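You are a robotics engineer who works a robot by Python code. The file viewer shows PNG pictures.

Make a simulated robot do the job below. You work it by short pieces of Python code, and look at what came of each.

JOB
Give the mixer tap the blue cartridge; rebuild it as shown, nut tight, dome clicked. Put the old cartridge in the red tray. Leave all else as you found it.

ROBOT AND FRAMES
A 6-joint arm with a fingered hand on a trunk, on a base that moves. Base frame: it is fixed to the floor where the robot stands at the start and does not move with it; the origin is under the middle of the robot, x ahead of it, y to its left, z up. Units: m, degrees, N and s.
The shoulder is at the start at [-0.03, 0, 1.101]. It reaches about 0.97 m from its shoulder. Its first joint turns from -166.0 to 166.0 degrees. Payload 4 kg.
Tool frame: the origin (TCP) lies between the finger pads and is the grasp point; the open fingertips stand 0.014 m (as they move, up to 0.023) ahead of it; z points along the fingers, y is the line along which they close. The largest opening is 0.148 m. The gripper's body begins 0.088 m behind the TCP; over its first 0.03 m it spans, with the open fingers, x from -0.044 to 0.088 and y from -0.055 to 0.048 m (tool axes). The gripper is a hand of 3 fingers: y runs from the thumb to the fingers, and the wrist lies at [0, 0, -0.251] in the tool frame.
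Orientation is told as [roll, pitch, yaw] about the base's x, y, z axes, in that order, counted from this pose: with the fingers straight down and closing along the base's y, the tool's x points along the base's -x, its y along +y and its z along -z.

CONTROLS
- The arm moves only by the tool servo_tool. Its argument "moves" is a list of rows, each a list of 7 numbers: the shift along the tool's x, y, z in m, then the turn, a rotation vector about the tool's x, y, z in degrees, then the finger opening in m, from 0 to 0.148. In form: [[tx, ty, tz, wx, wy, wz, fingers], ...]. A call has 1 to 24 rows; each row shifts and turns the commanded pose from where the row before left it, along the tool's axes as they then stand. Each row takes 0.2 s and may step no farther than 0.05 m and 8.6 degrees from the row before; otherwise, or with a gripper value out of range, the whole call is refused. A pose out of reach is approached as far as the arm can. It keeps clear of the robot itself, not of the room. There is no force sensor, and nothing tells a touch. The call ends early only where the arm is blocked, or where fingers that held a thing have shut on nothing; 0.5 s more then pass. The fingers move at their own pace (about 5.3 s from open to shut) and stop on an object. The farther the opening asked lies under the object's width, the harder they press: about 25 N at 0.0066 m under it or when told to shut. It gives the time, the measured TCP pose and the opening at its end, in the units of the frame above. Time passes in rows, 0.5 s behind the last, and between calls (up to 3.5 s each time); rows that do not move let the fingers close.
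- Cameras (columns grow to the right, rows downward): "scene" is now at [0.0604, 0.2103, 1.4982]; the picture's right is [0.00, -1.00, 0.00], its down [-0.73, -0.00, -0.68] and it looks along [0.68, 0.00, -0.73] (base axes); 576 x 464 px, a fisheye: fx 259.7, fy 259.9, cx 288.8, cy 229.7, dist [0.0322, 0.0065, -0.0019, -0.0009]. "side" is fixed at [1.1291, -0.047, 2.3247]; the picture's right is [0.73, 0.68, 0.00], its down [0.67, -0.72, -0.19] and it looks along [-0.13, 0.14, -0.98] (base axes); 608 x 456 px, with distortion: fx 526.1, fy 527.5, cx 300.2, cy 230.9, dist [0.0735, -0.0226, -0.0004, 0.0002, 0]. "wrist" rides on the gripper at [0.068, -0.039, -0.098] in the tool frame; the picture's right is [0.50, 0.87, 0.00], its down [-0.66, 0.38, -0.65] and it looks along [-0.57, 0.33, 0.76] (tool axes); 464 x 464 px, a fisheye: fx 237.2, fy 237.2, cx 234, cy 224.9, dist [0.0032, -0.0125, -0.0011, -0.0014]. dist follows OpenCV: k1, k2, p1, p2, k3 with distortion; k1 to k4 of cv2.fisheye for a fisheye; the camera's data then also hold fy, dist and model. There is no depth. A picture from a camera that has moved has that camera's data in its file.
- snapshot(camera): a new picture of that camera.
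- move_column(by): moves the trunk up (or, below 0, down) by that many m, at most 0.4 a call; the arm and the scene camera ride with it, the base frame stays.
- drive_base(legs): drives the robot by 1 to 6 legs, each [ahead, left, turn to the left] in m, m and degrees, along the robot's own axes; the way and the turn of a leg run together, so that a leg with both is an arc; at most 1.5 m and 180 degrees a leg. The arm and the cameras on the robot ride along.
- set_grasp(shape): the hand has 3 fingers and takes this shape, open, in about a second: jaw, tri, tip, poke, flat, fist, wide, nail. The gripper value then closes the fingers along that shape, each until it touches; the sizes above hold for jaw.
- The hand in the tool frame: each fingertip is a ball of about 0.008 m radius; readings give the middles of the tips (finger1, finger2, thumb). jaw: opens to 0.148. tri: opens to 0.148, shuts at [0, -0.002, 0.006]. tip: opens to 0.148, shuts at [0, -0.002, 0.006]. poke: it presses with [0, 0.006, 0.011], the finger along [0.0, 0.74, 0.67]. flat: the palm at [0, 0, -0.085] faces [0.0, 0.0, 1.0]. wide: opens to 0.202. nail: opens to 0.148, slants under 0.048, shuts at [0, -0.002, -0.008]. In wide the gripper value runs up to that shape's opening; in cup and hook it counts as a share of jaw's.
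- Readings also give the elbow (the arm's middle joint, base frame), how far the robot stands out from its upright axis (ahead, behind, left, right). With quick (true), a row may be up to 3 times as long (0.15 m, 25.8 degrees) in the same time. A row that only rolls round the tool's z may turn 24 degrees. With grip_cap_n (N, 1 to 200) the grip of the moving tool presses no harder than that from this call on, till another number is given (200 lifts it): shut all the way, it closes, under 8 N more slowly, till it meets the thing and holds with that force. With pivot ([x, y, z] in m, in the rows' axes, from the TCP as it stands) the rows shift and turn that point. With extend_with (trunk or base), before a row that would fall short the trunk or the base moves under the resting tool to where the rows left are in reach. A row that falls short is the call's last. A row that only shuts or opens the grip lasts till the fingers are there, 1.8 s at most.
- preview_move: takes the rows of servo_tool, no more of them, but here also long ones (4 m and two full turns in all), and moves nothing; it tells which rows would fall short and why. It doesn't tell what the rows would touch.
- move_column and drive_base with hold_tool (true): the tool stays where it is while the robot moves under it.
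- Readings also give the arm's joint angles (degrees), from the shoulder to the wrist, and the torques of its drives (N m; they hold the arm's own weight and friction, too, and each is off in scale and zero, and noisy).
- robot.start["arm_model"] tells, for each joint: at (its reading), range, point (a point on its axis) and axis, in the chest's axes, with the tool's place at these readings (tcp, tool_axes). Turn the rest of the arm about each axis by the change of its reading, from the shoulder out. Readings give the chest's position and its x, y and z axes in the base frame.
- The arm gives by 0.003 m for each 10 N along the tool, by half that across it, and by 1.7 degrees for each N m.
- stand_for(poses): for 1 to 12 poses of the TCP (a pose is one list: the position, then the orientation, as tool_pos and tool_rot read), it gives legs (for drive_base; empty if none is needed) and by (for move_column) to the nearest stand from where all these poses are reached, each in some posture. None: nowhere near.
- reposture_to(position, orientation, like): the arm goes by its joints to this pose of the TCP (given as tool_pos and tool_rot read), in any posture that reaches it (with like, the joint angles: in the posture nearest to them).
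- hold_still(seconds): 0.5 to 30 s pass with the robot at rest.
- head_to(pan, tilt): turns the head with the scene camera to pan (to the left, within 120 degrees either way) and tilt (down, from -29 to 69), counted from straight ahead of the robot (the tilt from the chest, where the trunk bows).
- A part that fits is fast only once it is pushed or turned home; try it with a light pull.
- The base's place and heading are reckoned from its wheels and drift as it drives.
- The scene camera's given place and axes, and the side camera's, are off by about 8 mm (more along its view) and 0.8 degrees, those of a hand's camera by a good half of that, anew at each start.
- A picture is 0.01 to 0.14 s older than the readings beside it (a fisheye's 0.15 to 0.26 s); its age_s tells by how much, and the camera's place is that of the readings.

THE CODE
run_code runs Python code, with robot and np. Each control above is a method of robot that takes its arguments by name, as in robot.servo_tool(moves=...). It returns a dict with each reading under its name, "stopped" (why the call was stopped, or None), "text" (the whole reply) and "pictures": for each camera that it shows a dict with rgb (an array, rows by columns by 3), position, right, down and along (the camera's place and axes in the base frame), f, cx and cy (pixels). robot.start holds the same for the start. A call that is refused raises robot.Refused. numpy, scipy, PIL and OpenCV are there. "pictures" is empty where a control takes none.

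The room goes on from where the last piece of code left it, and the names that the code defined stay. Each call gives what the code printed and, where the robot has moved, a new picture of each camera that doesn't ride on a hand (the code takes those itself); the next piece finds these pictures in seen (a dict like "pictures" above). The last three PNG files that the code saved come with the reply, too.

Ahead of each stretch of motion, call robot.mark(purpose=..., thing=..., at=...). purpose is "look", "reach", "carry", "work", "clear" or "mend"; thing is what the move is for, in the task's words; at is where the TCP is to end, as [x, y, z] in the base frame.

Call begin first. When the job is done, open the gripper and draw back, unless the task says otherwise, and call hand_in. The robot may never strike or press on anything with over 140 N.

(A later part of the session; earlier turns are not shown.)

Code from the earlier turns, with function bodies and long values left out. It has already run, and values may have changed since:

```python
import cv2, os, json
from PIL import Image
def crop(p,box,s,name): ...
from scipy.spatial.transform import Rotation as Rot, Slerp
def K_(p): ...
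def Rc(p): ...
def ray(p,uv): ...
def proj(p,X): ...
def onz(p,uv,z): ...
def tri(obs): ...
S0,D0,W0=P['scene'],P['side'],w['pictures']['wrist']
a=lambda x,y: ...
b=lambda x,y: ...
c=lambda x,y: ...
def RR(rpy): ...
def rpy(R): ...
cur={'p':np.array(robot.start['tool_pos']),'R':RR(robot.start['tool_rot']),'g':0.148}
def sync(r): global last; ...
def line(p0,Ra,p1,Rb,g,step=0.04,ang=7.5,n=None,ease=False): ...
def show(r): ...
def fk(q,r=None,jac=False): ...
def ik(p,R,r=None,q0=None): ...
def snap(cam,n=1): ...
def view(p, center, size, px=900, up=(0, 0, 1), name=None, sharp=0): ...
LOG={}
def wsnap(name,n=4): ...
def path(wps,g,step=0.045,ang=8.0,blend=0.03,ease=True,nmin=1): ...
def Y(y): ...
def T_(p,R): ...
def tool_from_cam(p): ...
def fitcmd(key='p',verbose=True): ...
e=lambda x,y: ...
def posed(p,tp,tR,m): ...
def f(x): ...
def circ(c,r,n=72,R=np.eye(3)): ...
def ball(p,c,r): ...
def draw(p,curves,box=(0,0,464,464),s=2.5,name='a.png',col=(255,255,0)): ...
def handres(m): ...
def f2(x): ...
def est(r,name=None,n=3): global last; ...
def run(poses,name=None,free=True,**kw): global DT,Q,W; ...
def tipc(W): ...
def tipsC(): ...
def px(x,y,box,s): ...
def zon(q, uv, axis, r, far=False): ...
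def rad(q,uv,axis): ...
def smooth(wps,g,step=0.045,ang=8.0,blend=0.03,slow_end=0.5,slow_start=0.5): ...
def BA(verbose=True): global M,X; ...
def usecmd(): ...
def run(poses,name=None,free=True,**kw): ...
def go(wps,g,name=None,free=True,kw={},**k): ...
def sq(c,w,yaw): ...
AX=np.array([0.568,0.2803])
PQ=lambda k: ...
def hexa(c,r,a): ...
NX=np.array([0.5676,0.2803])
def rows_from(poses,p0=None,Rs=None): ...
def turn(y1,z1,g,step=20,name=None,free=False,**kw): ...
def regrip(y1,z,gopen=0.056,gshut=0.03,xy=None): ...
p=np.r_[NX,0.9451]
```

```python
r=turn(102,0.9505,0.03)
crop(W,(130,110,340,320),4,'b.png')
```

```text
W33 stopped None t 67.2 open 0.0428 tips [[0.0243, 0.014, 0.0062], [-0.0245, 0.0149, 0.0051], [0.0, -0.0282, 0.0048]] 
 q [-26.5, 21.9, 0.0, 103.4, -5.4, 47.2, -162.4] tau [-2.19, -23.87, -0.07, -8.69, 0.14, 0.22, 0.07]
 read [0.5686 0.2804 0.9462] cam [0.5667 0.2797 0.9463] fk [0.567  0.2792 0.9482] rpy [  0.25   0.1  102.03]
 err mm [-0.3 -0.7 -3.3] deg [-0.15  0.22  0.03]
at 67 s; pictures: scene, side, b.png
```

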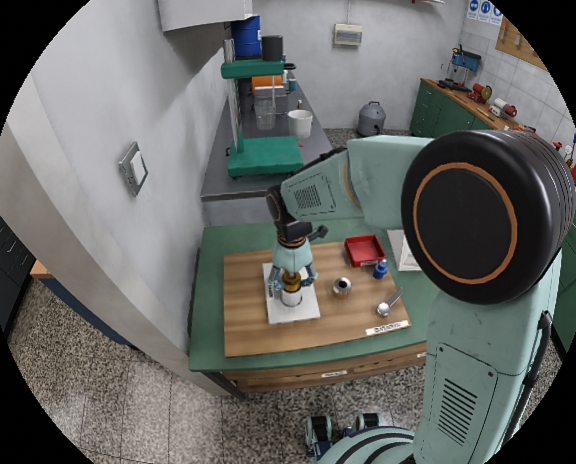

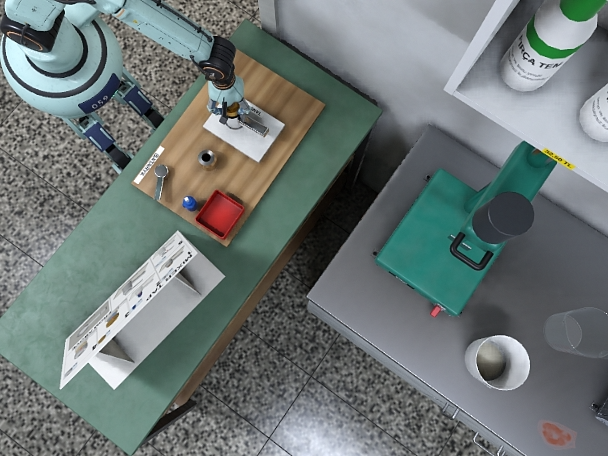

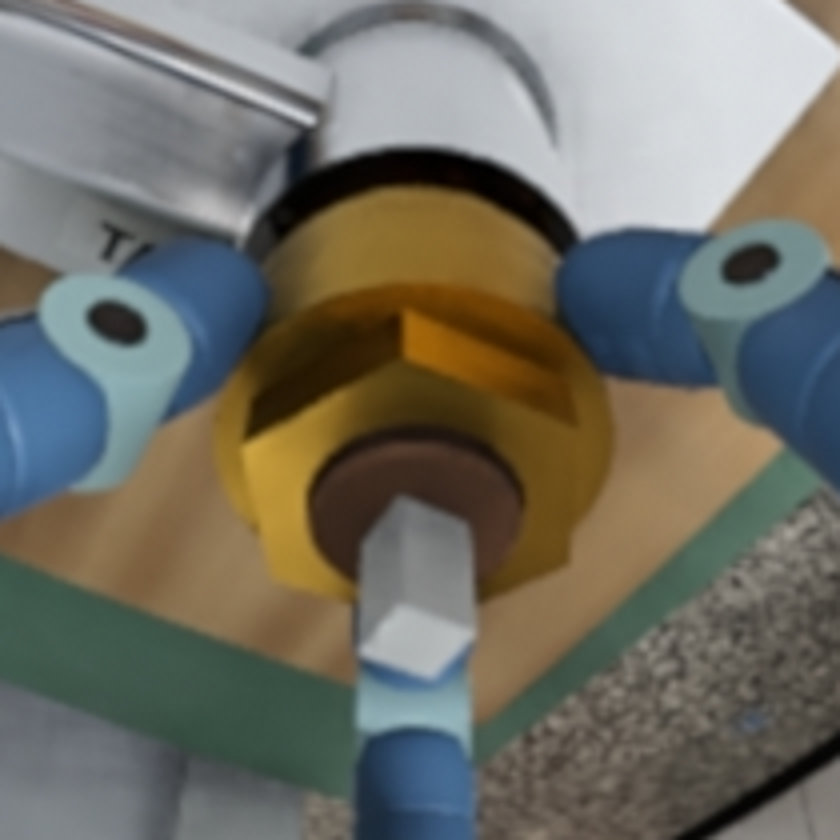

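```python
p=np.r_[NX,0.947]
r=run([(p,Y(102),0.03),(p,Y(102),0.056)]+[(p,Y(102-324*i/14),0.056) for i in range(1,15)]);cur['yaw']=-222
crop(W,(130,110,340,320),4,'a.png')
r=run([(p,Y(-222),0.03)],free=False)
r=turn(-42,0.9515,0.03)
crop(W,(130,110,340,320),4,'b.png')
```

```text
W34 stopped None t 71.4 open 0.0565 tips [[0.0308, 0.0183, 0.0063], [-0.0311, 0.0178, 0.0062], [0.0003, -0.0348, 0.0058]] 
 q [-26.3, 22.0, 0.0, 103.4, -5.0, 47.1, 161.2] tau [-1.29, -17.0, -0.07, -5.42, -0.07, -0.09, 0.0]
 read [0.5676 0.2793 0.9482] cam [0.5681 0.2786 0.9472] fk [0.5672 0.2788 0.9472] rpy [  0.15  -0.26 137.9 ]
 err mm [-0.1 -1.4  0.5] deg [ 0.06  0.3  -0.1 ]
W35 stopped None t 72.5 open 0.0448 tips [[0.0242, 0.015, 0.0048], [-0.0251, 0.0136, 0.0047], [-0.0005, -0.029, 0.0054]] 
 q [-26.4, 22.0, 0.0, 103.4, -5.0, 46.9, 160.9] tau [-0.99, -18.41, -0.19, -6.47, -0.11, -0.06, 0.08]
 read [0.5671 0.2795 0.9465] cam [0.5664 0.2796 0.9463] fk [0.5676 0.2801 0.9473] rpy [  0.11  -0.16 138.33]
 err mm [-0.5 -0.5 -0.2] deg [0.03 0.2  0.33]
W36 stopped None t 74.8 open 0.0451 tips [[0.025, 0.014, 0.0051], [-0.0242, 0.0138, 0.005], [0.0001, -0.03, 0.0059]] 
 q [-26.6, 21.4, 0.0, 103.3, -5.4, 47.6, -18.6] tau [-1.67, -16.76, -0.1, -6.0, -0.07, 0.09, 0.01]
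 read [0.5674 0.2807 0.9527] cam [0.5667 0.2801 0.9505] fk [0.5672 0.2796 0.9531] rpy [ -0.06  -0.09 -41.8 ]
 err mm [-0.5 -0.3  0.8] deg [-0.1  -0.03  0.2 ]
at 75 s; pictures: scene, side, a.png, b.png
```

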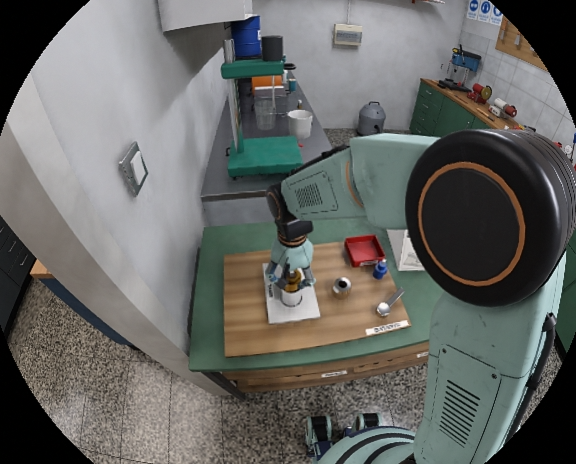

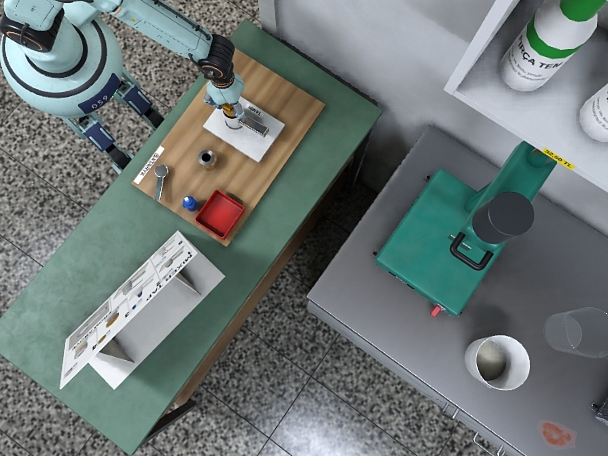

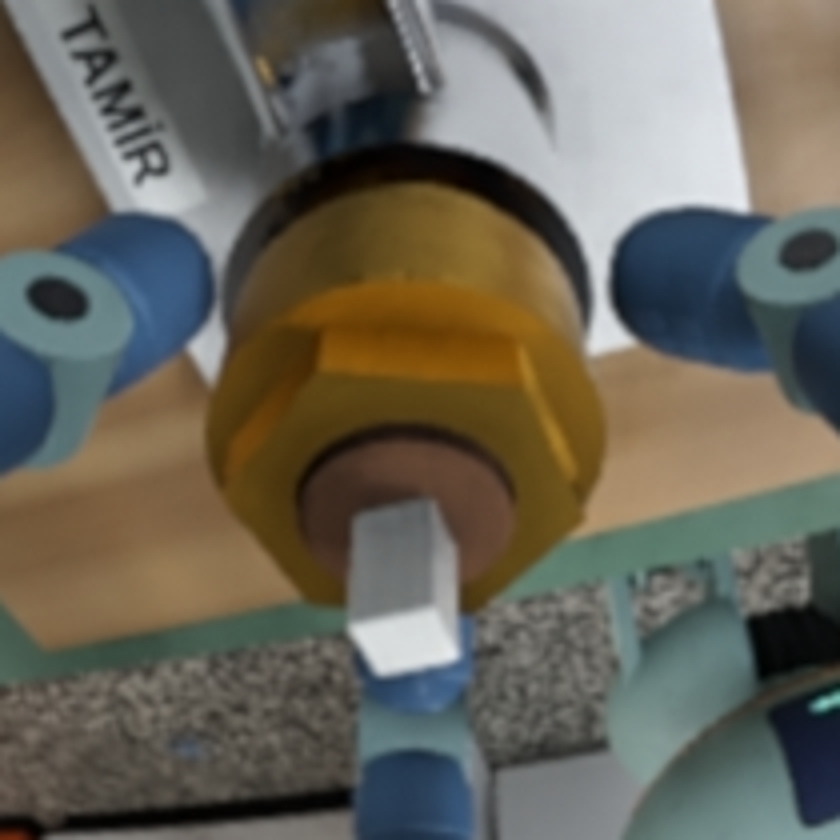

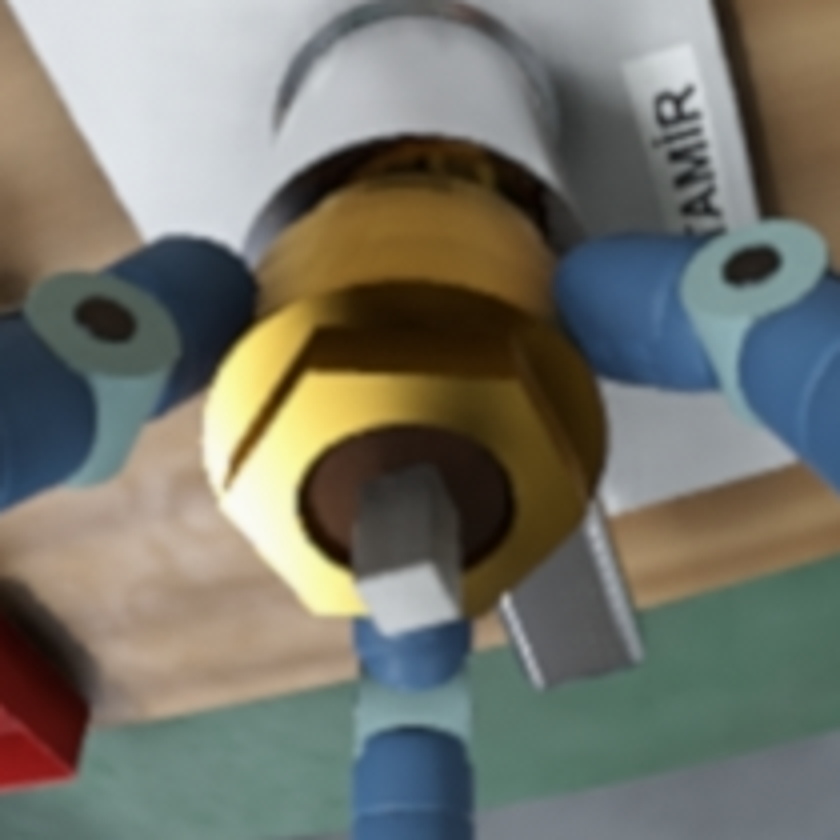

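```python
B=(130,110,340,320)
nb=(zon(Q,px(405,184,B,4),W['mp'][:2],0.024)-W['mp'])[2];print(nb)
PN=np.array([0.497,0.127])
robot.mark(purpose='carry',thing='nut',at=[*PN,0.852])
usecmd()
ps=[(np.r_[NX,z],Y(-42),0.03) for z in (0.957,0.967,0.982,1.0,1.015)]
cur['p']=np.r_[NX,1.015]
ps+=smooth([([*NX,1.035],-42),([0.515,0.165,1.02],-68),([*PN,0.92],-81),([*PN,0.8525],-81)],0.03,blend=[0.02,0.04,0.04],slow_start=0.5,slow_end=[0.5,0.2,0.08])
r=run(ps);cur['yaw']=-81
crop(W,(0,0,464,464),2,'a.png')
```

```text
-0.02160712661093489
W37 stopped None t 78.2 open 0.0452 tips [[0.025, 0.014, 0.0051], [-0.0242, 0.0138, 0.005], [0.0001, -0.03, 0.0059]] 
 q [-9.2, 20.5, 0.0, 128.1, -3.8, 22.8, 3.1] tau [-0.56, -15.41, -0.09, -3.32, -0.02, -0.05, 0.06]
 read [0.4985 0.1272 0.8545] cam [0.498  0.1268 0.8544] fk [0.4977 0.1267 0.8554] rpy [ -0.06  -0.04 -80.85]
 err mm [ 1.  -0.1  2.4] deg [-0.05  0.06  0.15]
at 78 s; pictures: scene, side, a.png
```

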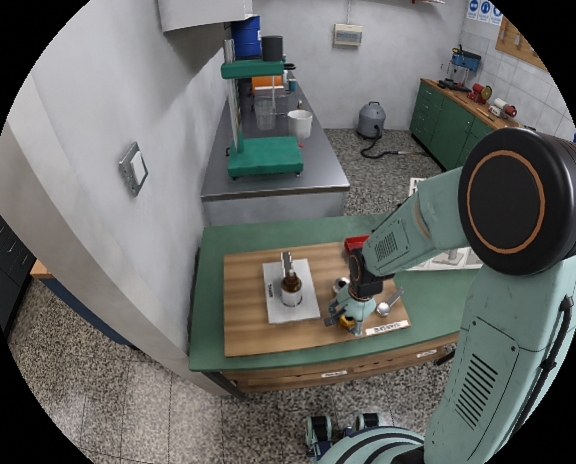

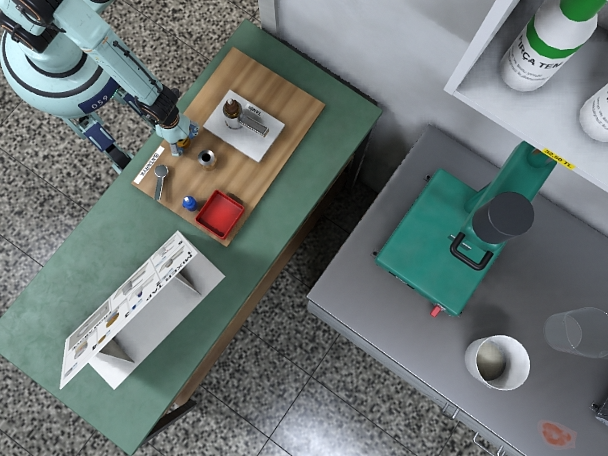

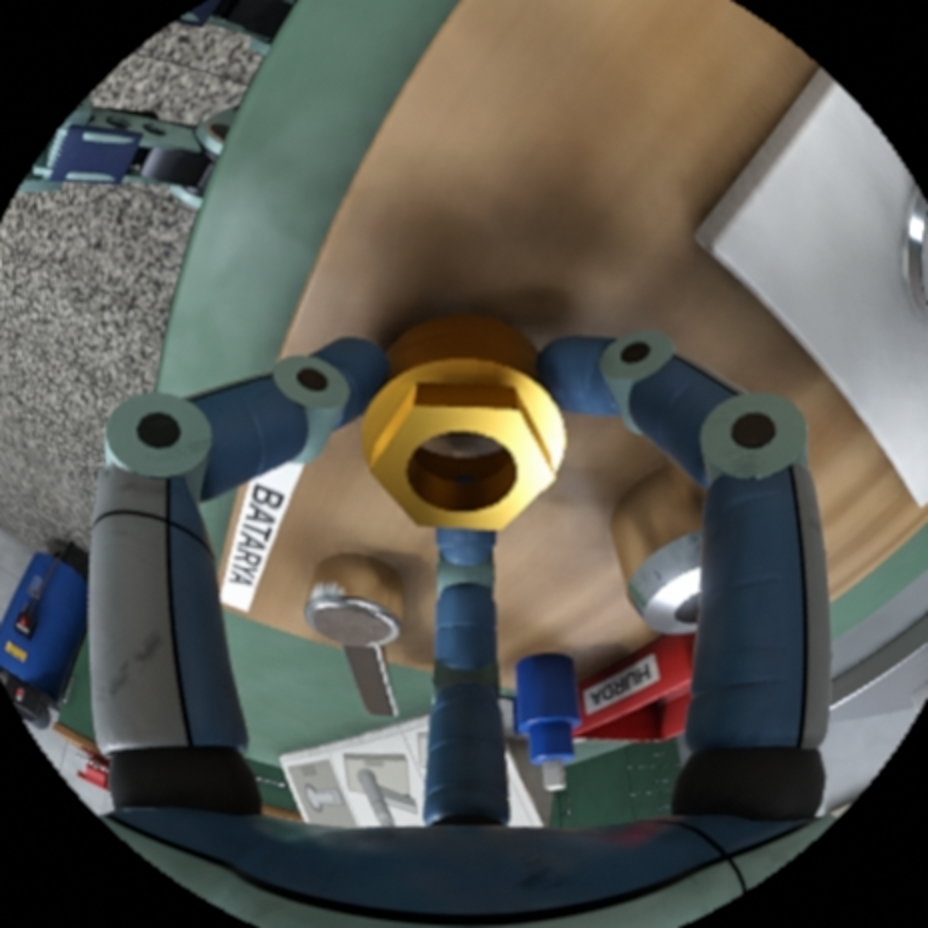

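```python
robot.mark(purpose='clear',thing='nut',at=[*PN,0.92])
r=run([(np.r_[PN,0.8515],Y(-81),0.03),(np.r_[PN,0.8515],Y(-81),0.06)])
crop(W,(130,110,340,320),4,'b.png')
robot.mark(purpose='reach',thing='old cartridge',at=[*AX,0.956])
r=go([([*PN,0.93],-81),([0.53,0.2,1.03],-100),([*NX,1.025],-111),([*NX,0.99],-111)],0.056,blend=[0.03,0.04,0.015],slow_end=[0.6,0.3])
draw(Q,[circ([*AX,0.9213],0.027)],(160,110,310,260),7,'a.png')
```

```text
W38 stopped None t 79.4 open 0.061 tips [[0.033, 0.0184, 0.0059], [-0.0334, 0.0195, 0.0062], [0.0, -0.0383, 0.0053]] 
 q [-9.2, 20.7, 0.0, 128.1, -3.8, 22.7, 3.1] tau [-0.58, -14.56, -0.21, -3.23, 0.01, -0.04, 0.02]
 read [0.4983 0.126  0.8534] cam [0.4971 0.127  0.8526] fk [0.4972 0.1267 0.854 ] rpy [ -0.09  -0.06 -80.83]
 err mm [ 0.5 -0.4  2. ] deg [-0.07  0.08  0.17]
W39 stopped None t 81.6 open 0.0561 tips [[0.0315, 0.0177, 0.0061], [-0.031, 0.0173, 0.0056], [0.0003, -0.0358, 0.006]] 
 q [-27.1, 18.3, 0.0, 101.1, -5.3, 53.1, 50.4] tau [-0.75, -16.76, -0.24, -5.91, 0.1, -0.14, -0.01]
 read [0.5675 0.2809 0.9906] cam [0.5666 0.2798 0.9894] fk [0.5669 0.2803 0.9913] rpy [   0.05   -0.34 -110.73]
 err mm [-0.6  0.   0.6] deg [-0.33  0.08  0.27]
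at 82 s; pictures: scene, side, b.png, a.png
```

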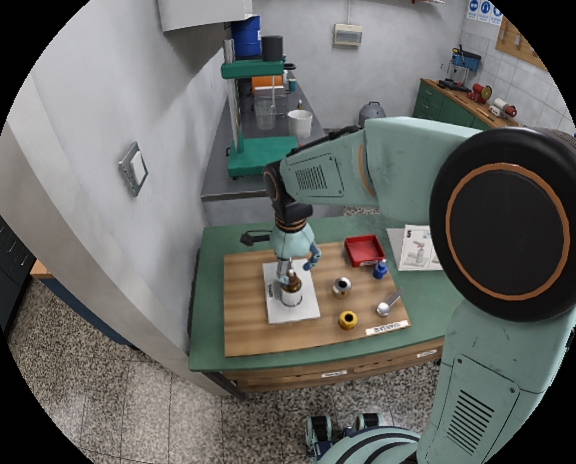

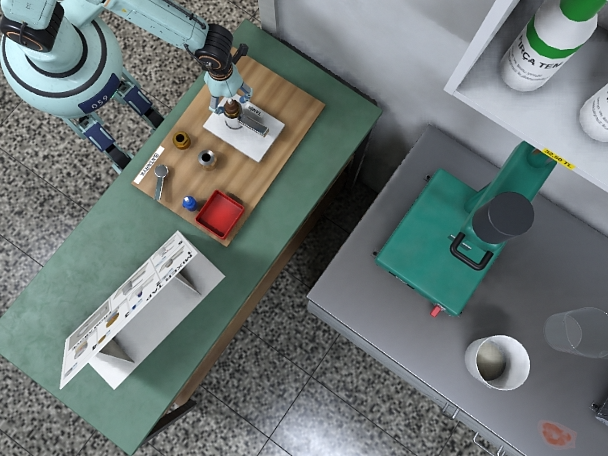

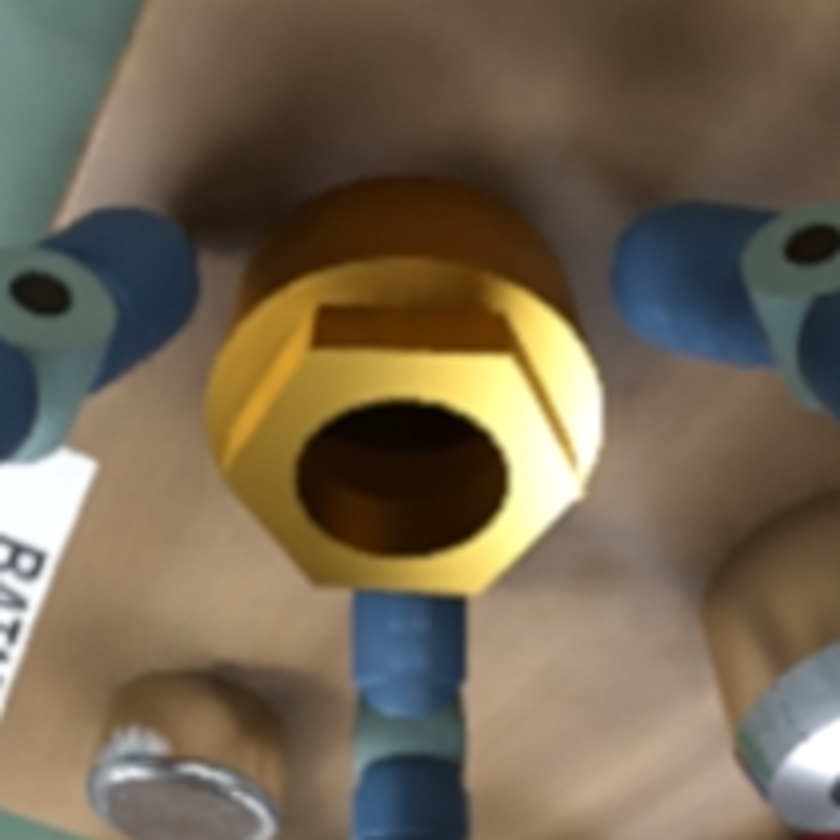

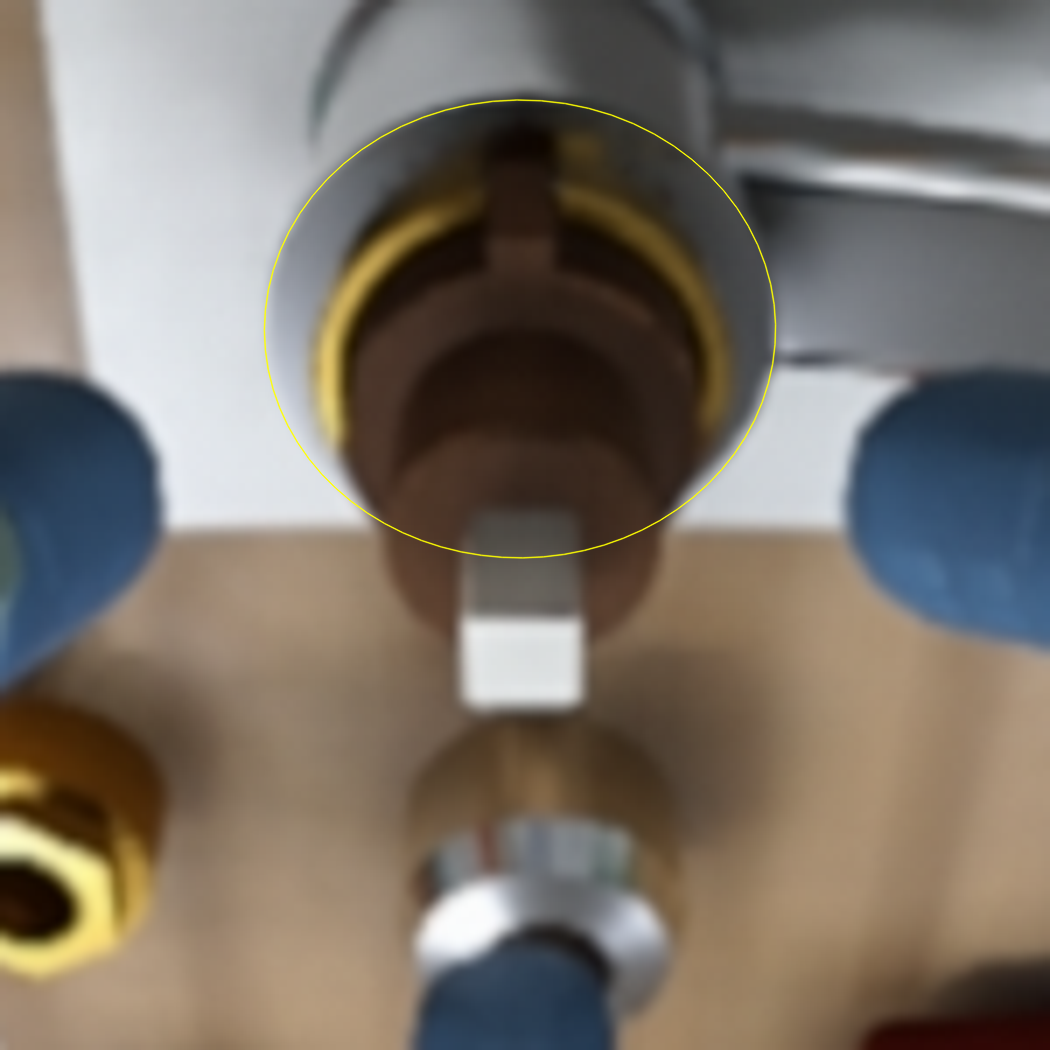

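```python
B=(160,110,310,260)
print('collar',zon(Q,px(520,180,B,7),AX,0.0205),'shoulder',zon(Q,px(520,264,B,7),AX,0.017),zon(Q,px(520,327,B,7),AX,0.012),'neck top',zon(Q,px(520,428,B,7),AX,0.012),'stem',zon(Q,px(520,618,B,7),AX,0.0045))
r=go([([*NX,0.9585],-111)],0.040,step=0.016)
def cart(c,yaw,R=np.eye(3),H=0.043):
    # c: centre of the shoulder; yaw: rib azimuth
    Rz=R@Rot.from_euler('z',yaw,degrees=True).as_matrix()
    L=[circ([0,0,0],0.017),circ([0,0,0],0.012),circ([0,0,0.018],0.012),sq([0,0,0.018],0.009,0),sq([0,0,0.036],0.009,0),circ([0,0,-H],0.017),
       np.array([[0.0167,.0033,0],[0.0205,.0033,0],[0.0205,-.0033,0],[0.0167,-.0033,0]]),np.array([[0.0205,.0033,0],[0.0205,.0033,-0.021],[0.0205,-.0033,-0.021],[0.0205,-.0033,0]])]
    return [np.array(c)+l@Rz.T for l in L]
def gam(p,g=0.6):
    q=dict(p);q['rgb']=(255*(p['rgb']/255.)**g).astype(np.uint8);return q
draw(gam(Q),[circ([*AX,0.9213],0.027)]+cart([*AX,0.9435],99.2),(160,130,310,280),7,'a.png')
```

```text
collar [0.5647 0.3005 0.9272] shoulder [0.5652 0.2971 0.9404] [0.566  0.2921 0.9434] neck top [0.5659 0.2921 0.963 ] stem [0.5671 0.2847 0.9791]
W40 stopped None t 82.7 open 0.0387 tips [[0.0202, 0.0124, 0.0035], [-0.0204, 0.012, 0.0043], [-0.0004, -0.0261, 0.0053]] 
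 q [-26.7, 21.0, 0.0, 102.9, -5.5, 48.6, 50.5] tau [-1.6, -16.66, -0.26, -5.47, -0.06, -0.12, 0.03]
 read [0.5678 0.2792 0.9594] cam [0.5668 0.2797 0.9582] fk [0.5671 0.2795 0.9586] rpy [   0.09   -0.27 -110.8 ]
 err mm [-0.4 -0.8  0.2] deg [-0.28  0.01  0.2 ]
at 83 s; pictures: scene, side, a.png
```

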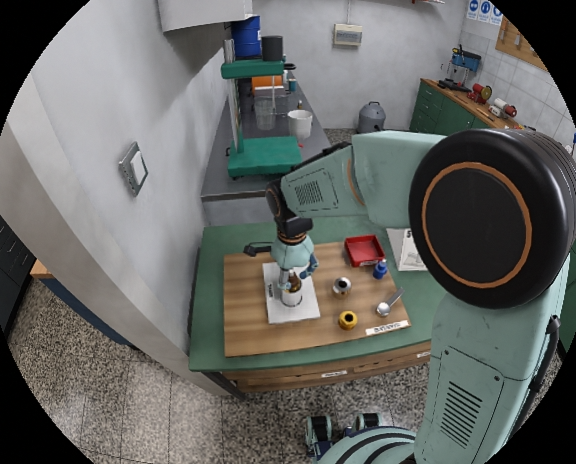

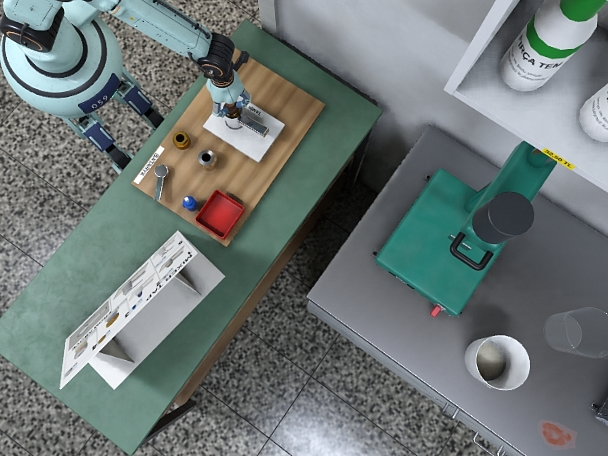

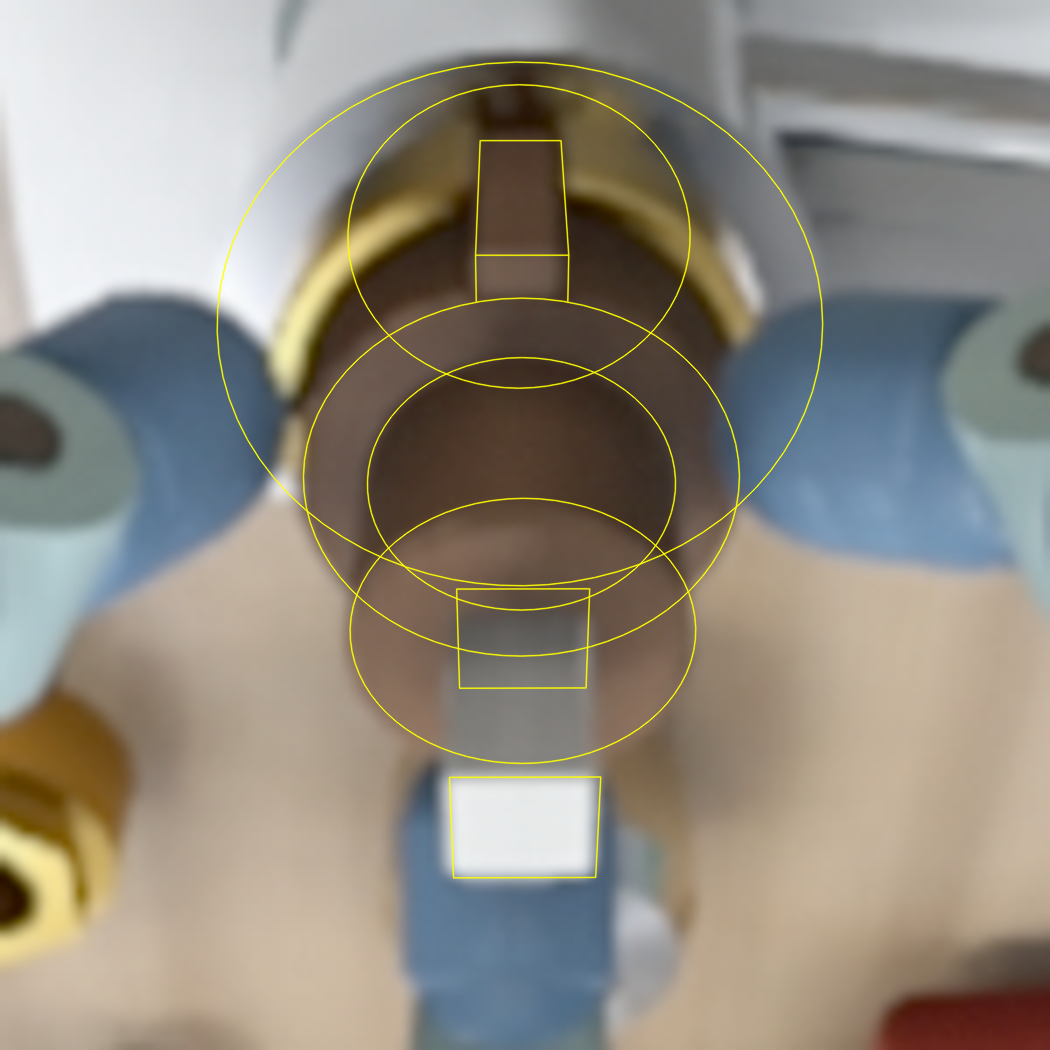

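```python
r=run([(np.r_[NX,0.9585],Y(-111),0.013)],free=False);print(tipc(W))
draw(gam(Q),[circ([*AX,0.9213],0.027)]+cart([*AX,0.9435],99.2),(160,130,310,280),6,'b.png')
robot.mark(purpose='work',thing='old cartridge',at=[*NX,1.012])
r=run([(np.r_[NX,z],Y(-111),0.013) for z in (0.961,0.966,0.973,0.982,0.993,1.004,1.012)])
draw(gam(Q),[circ([*AX,0.9213],0.027)]+cart([*AX,0.9435+0.0535],99.2),(150,100,320,280),6,'a.png')
```

```text
W41 stopped None t 83.8 open 0.0224 tips [[0.0148, 0.0086, 0.0049], [-0.015, 0.0078, 0.0056], [0.0001, -0.0165, 0.0043]] 
 q [-26.7, 21.0, 0.0, 103.0, -5.5, 48.5, 50.5] tau [-1.09, -17.15, -0.18, -5.62, -0.05, 0.09, -0.03]
 read [0.5677 0.2795 0.9592] cam [0.5667 0.2799 0.9581] fk [0.5667 0.2794 0.9581] rpy [   0.1    -0.22 -110.8 ]
 err mm [-0.6 -0.7 -0.2] deg [-0.24 -0.01  0.2 ]
(array([0.5673, 0.2795]), np.float64(0.016849515685343444), array([0.9534, 0.9528, 0.954 ]))
W42 stopped None t 85.7 open 0.0217 tips [[0.0148, 0.0072, 0.004], [-0.015, 0.0078, 0.0056], [0.0001, -0.0165, 0.0043]] 
 q [-27.1, 16.6, 0.0, 99.7, -5.0, 56.1, 50.0] tau [-1.29, -16.16, -0.22, -5.93, -0.04, -0.15, 0.05]
 read [0.5687 0.2787 1.0138] cam [0.5681 0.2794 1.0119] fk [0.5674 0.2793 1.0134] rpy [   0.07   -0.24 -110.78]
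 err mm [ 0.3 -1.1  1.1] deg [-0.25  0.02  0.22]
at 86 s; pictures: scene, side, b.png, a.png
```

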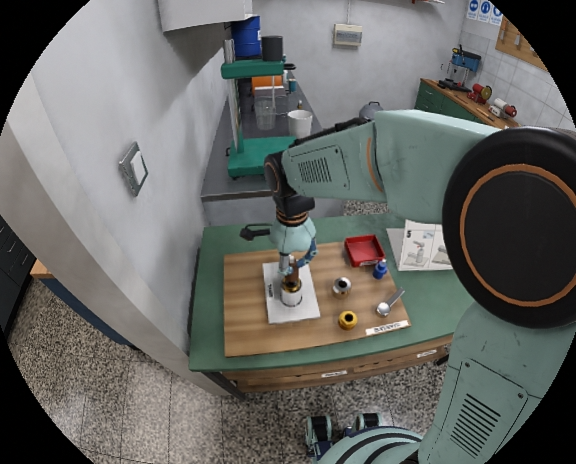

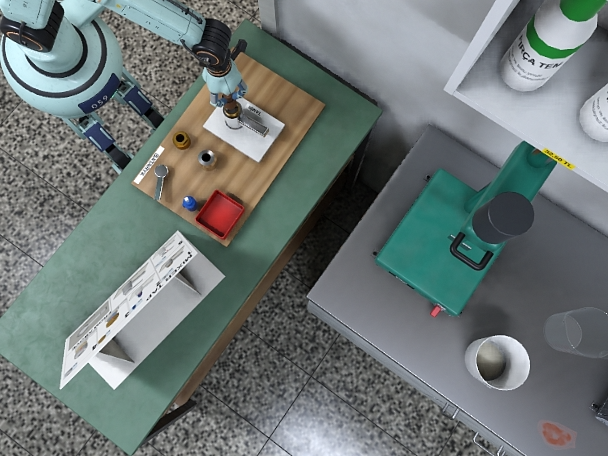

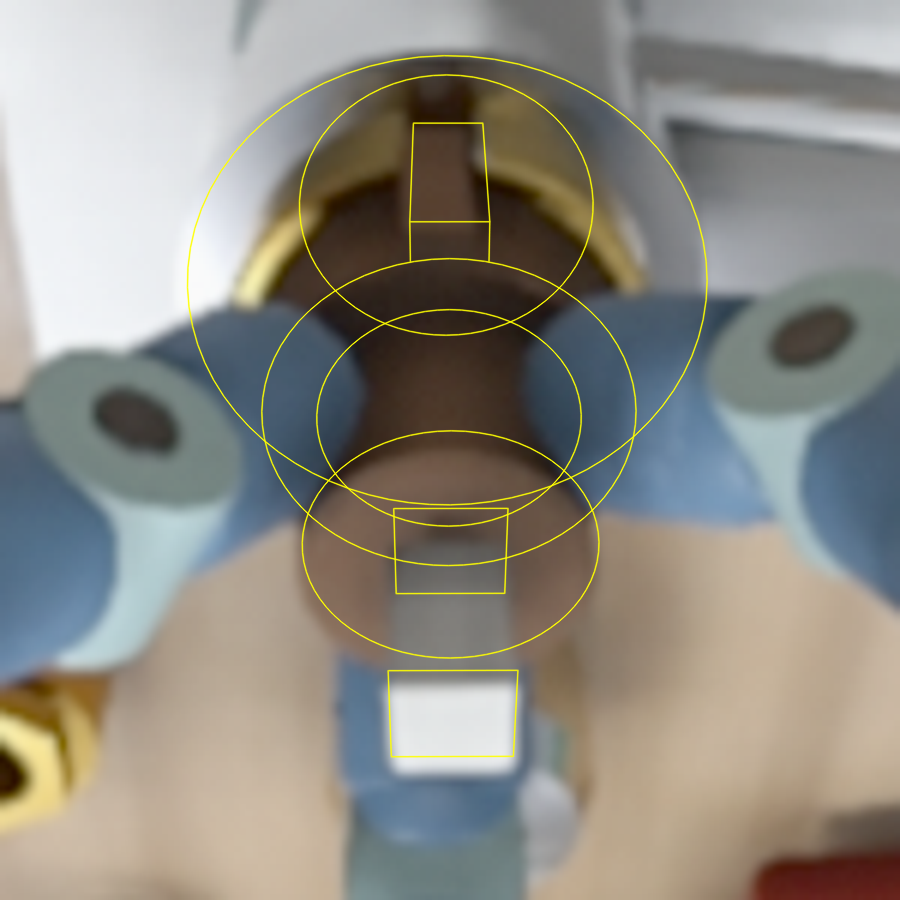

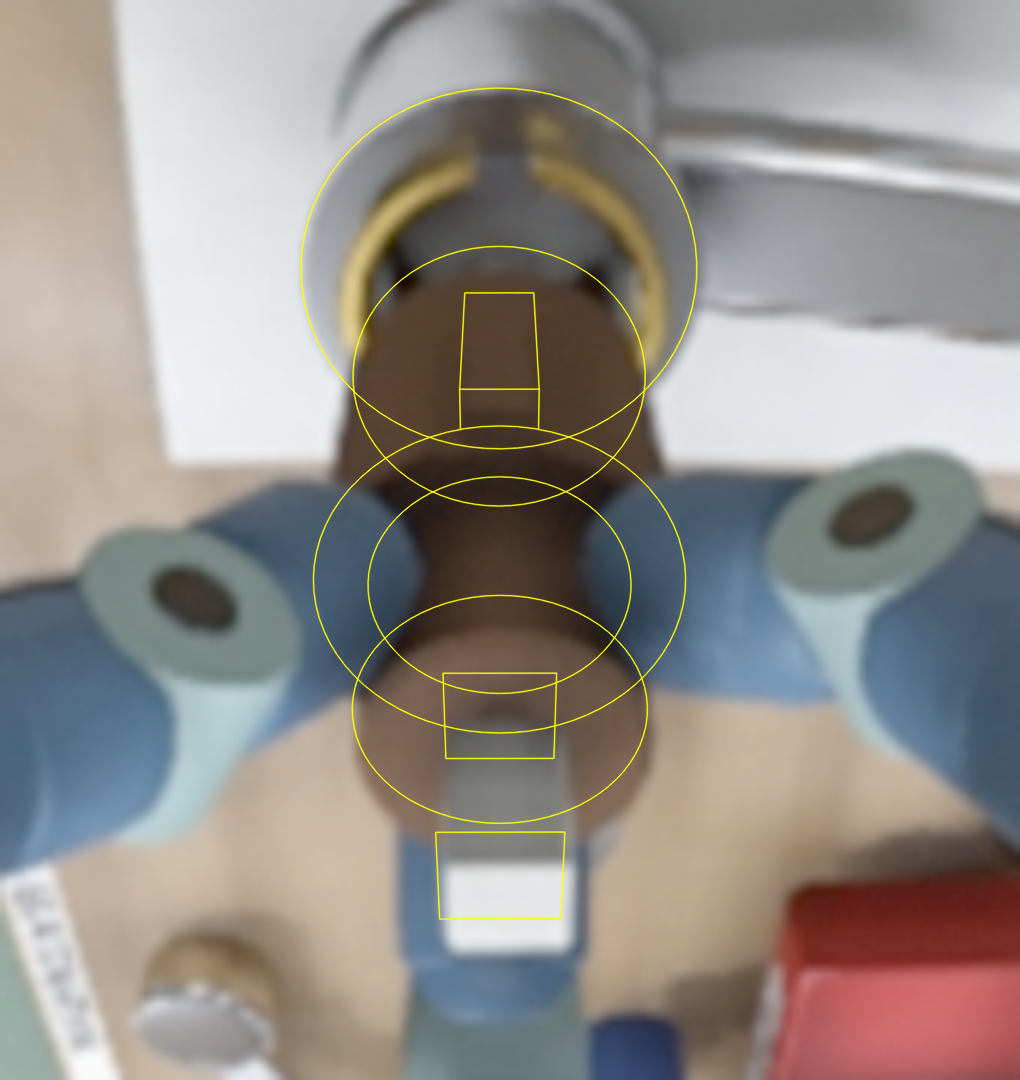

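```python
print('tray side',onz(D0,[b(387,640),b(498,713),b(414,838),b(302,762)],0.869))
print('tray W10',onz(PQ('W10'),[e(1115,305),e(1010,440),e(1078,516)],0.869))
print('tray W1',onz(PQ('W1'),[e(472,612),e(348,578),e(360,490),e(502,520)],0.869))
PB=np.array([0.652,0.0106]);YB=-115
def tiles(keys,c,curves,size=0.11,px_=400,name='a.png',ncol=3,g=0.7):
    ims=[]
    for k in keys:
        q=view(gam(PQ(k) if isinstance(k,str) else k,g),c,size,px_);im=q['rgb'].copy()
        for C in curves: cv2.polylines(im,[(np.atleast_2d(proj(q,C))*16).astype(np.int32)],False,(255,255,0),1,cv2.LINE_AA,4)
        ims.append(im)
    while len(ims)%ncol: ims.append(ims[0]*0)
    Image.fromarray(np.vstack([np.hstack(ims[i:i+ncol]) for i in range(0,len(ims),ncol)])).save(name)
tiles(['W1','W2','W7','W14','W37','W6'],[*PB,0.872],cart([*PB,0.8735],YB,H=0.04),px_=480)
tiles(['W1','W2','W7','W14','W37','W6'],[*PB,0.872],[],px_=480,name='b.png')
```

```text
tray side [[ 0.6826  0.0796  0.869 ]
 [ 0.7774  0.0954  0.869 ]
 [ 0.7971 -0.0091  0.869 ]
 [ 0.7015 -0.0242  0.869 ]]
tray W10 [[ 0.7738  0.1067  0.869 ]
 [ 0.6758  0.0885  0.869 ]
 [ 0.6948 -0.0069  0.869 ]]
tray W1 [[ 0.7744  0.1056  0.869 ]
 [ 0.791   0.0002  0.869 ]
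 [ 0.7013 -0.014   0.869 ]
 [ 0.676   0.0884  0.869 ]]
at 86 s; pictures: a.png, b.png
```

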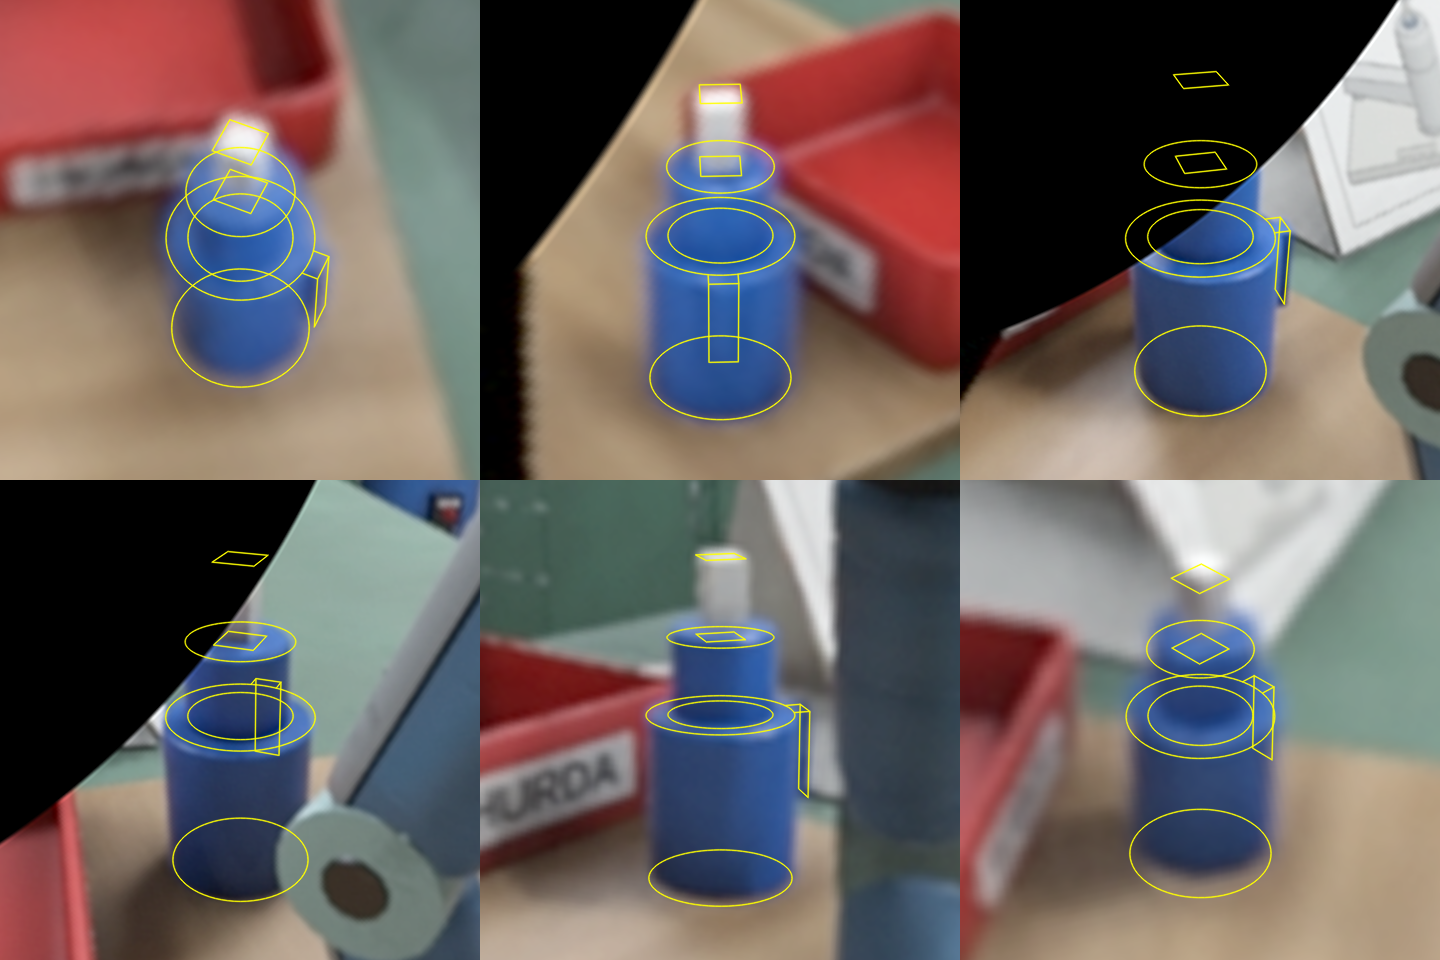

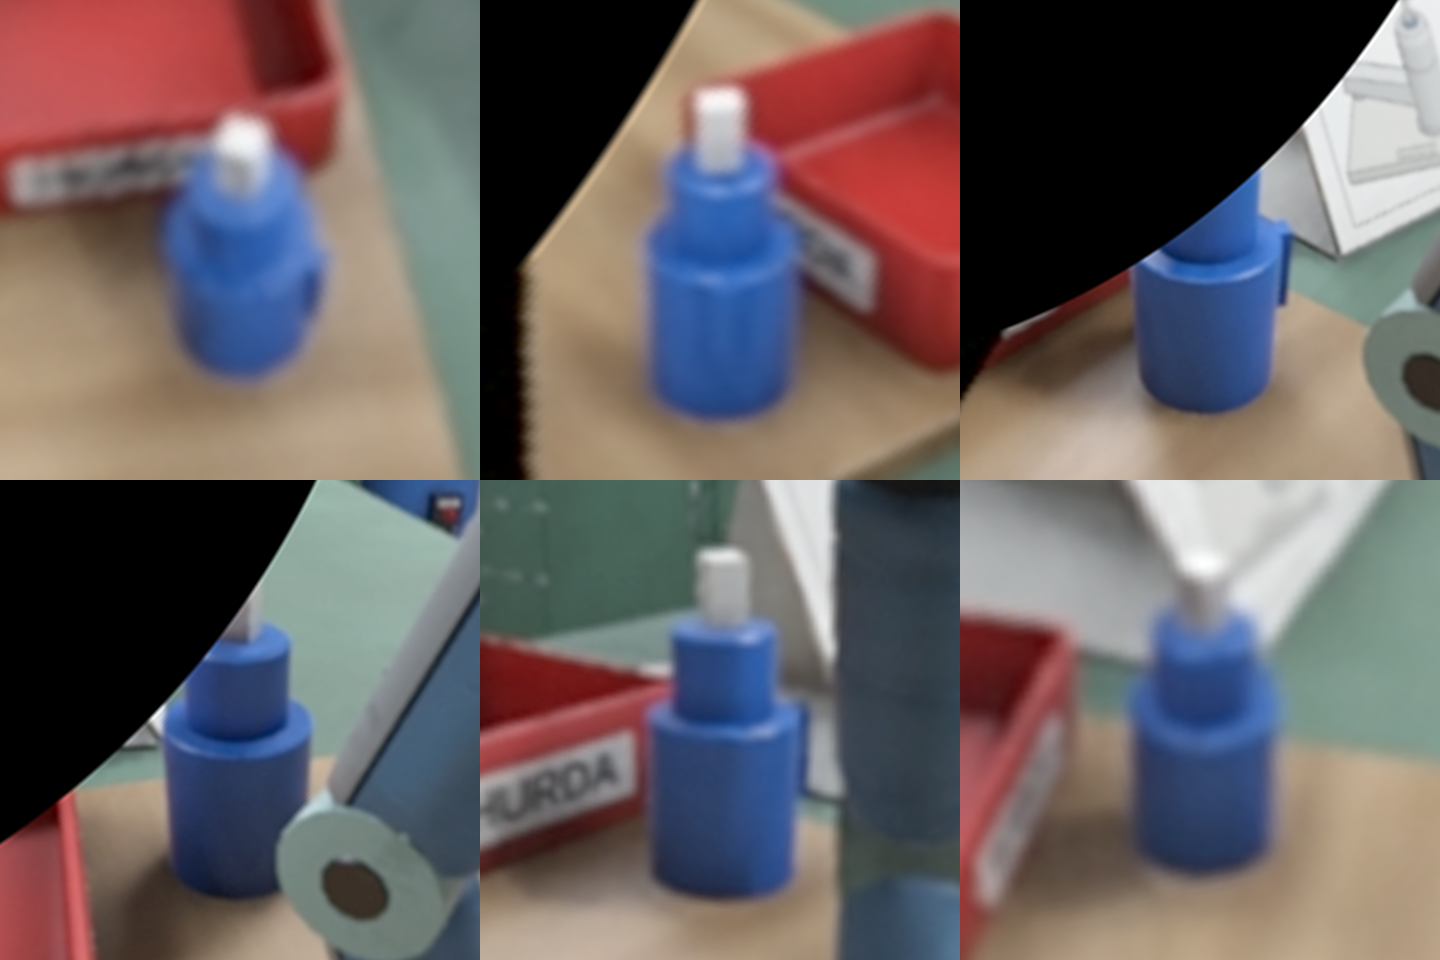

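```python
PT=np.array([0.737,0.047])
robot.mark(purpose='carry',thing='old cartridge',at=[*PT,0.891])
r=go([([0.63,0.195,1.02],-75),([*PT,0.975],-15),([*PT,0.892],-7)],0.013,blend=[0.04,0.035],slow_end=[0.5,0.2,0.08],free=False)
crop(W,(0,0,464,464),2,'a.png')
```

```text
W43 stopped None t 89.5 open 0.0228 tips [[0.0148, 0.0072, 0.004], [-0.015, 0.0078, 0.0056], [0.0002, -0.0161, 0.0038]] 
 q [1.9, 42.0, 0.0, 74.0, 0.4, 55.0, -85.2] tau [0.05, -22.93, -0.43, -6.02, -0.06, -0.13, 0.08]
 read [0.7396 0.0443 0.8908] cam [0.7378 0.0454 0.8909] fk [0.7381 0.0451 0.8926] rpy [ 0.1  -0.19 -7.21]
 err mm [ 1.4 -2.  -0.3] deg [ 0.07 -0.2  -0.21]
at 90 s; pictures: scene, side, a.png
```

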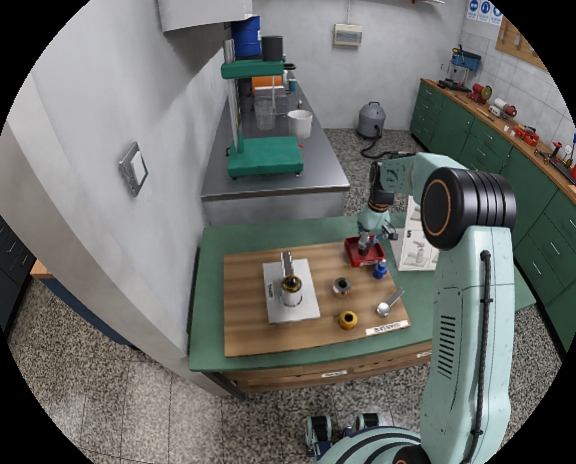

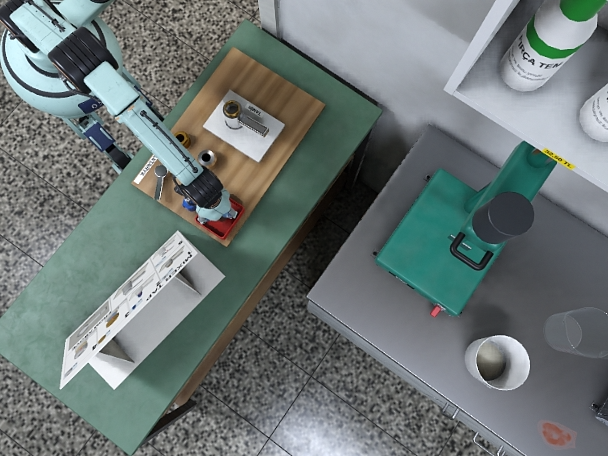

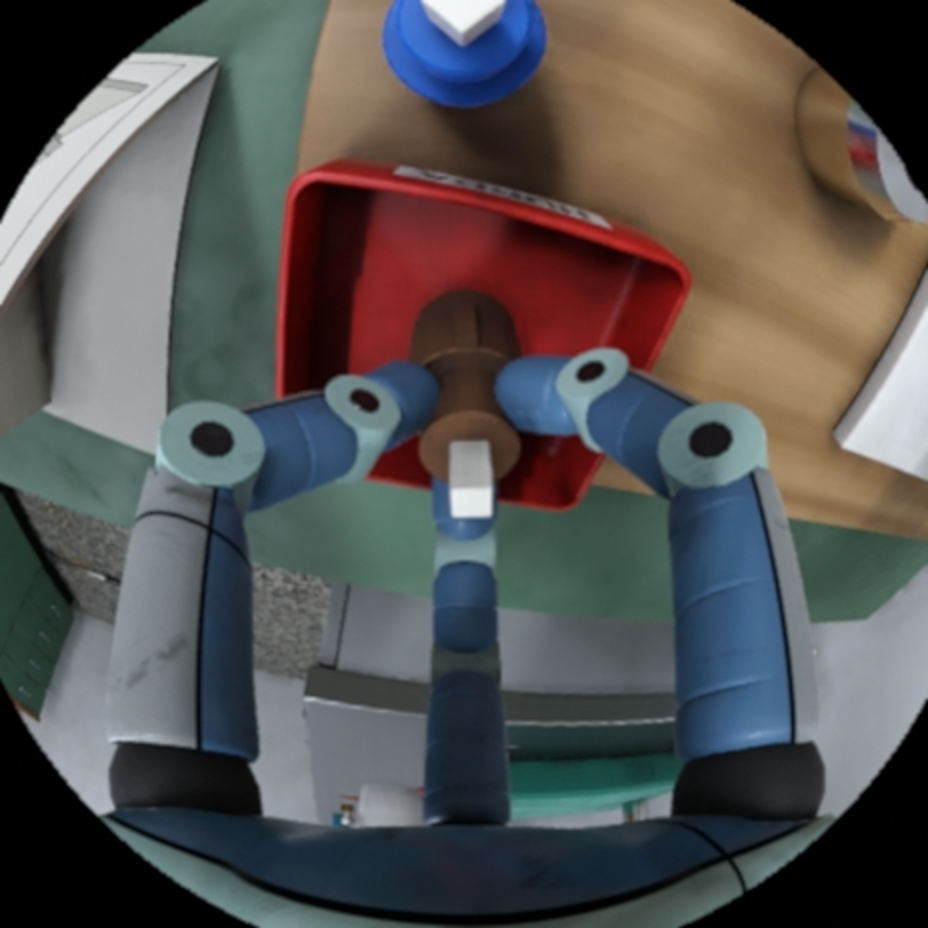

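```python
r=run([(np.r_[PT,0.8885],Y(-7),0.013)],free=False)
def strip(keys,box,s,name='a.png',g=0.7,ncol=None):
    ims=[np.array(Image.fromarray(gam(LOG[k],g)['rgb']).crop(box).resize((int((box[2]-box[0])*s),int((box[3]-box[1])*s)),Image.BICUBIC)) for k in keys]
    ncol=ncol or len(ims)
    while len(ims)%ncol: ims.append(ims[0]*0)
    Image.fromarray(np.vstack([np.hstack(ims[i:i+ncol]) for i in range(0,len(ims),ncol)])).save(name)
strip(['W41','W42','W43','W44'],(195,130,275,275),5)
```

```text
W44 stopped None t 90.1 open 0.0227 tips [[0.0148, 0.0072, 0.004], [-0.015, 0.0078, 0.0056], [-0.0001, -0.0162, 0.0048]] 
 q [1.8, 42.1, 0.0, 74.3, 0.4, 54.7, -85.1] tau [0.64, -20.99, 0.05, -6.03, 0.0, -0.12, 0.0]
 read [0.7375 0.0465 0.8896] cam [0.7372 0.0459 0.8897] fk [0.7369 0.0463 0.8899] rpy [ 0.1  -0.21 -7.28]
 err mm [ 0.1 -0.8  1.3] deg [ 0.08 -0.22 -0.28]
at 90 s; pictures: scene, side, a.png
```

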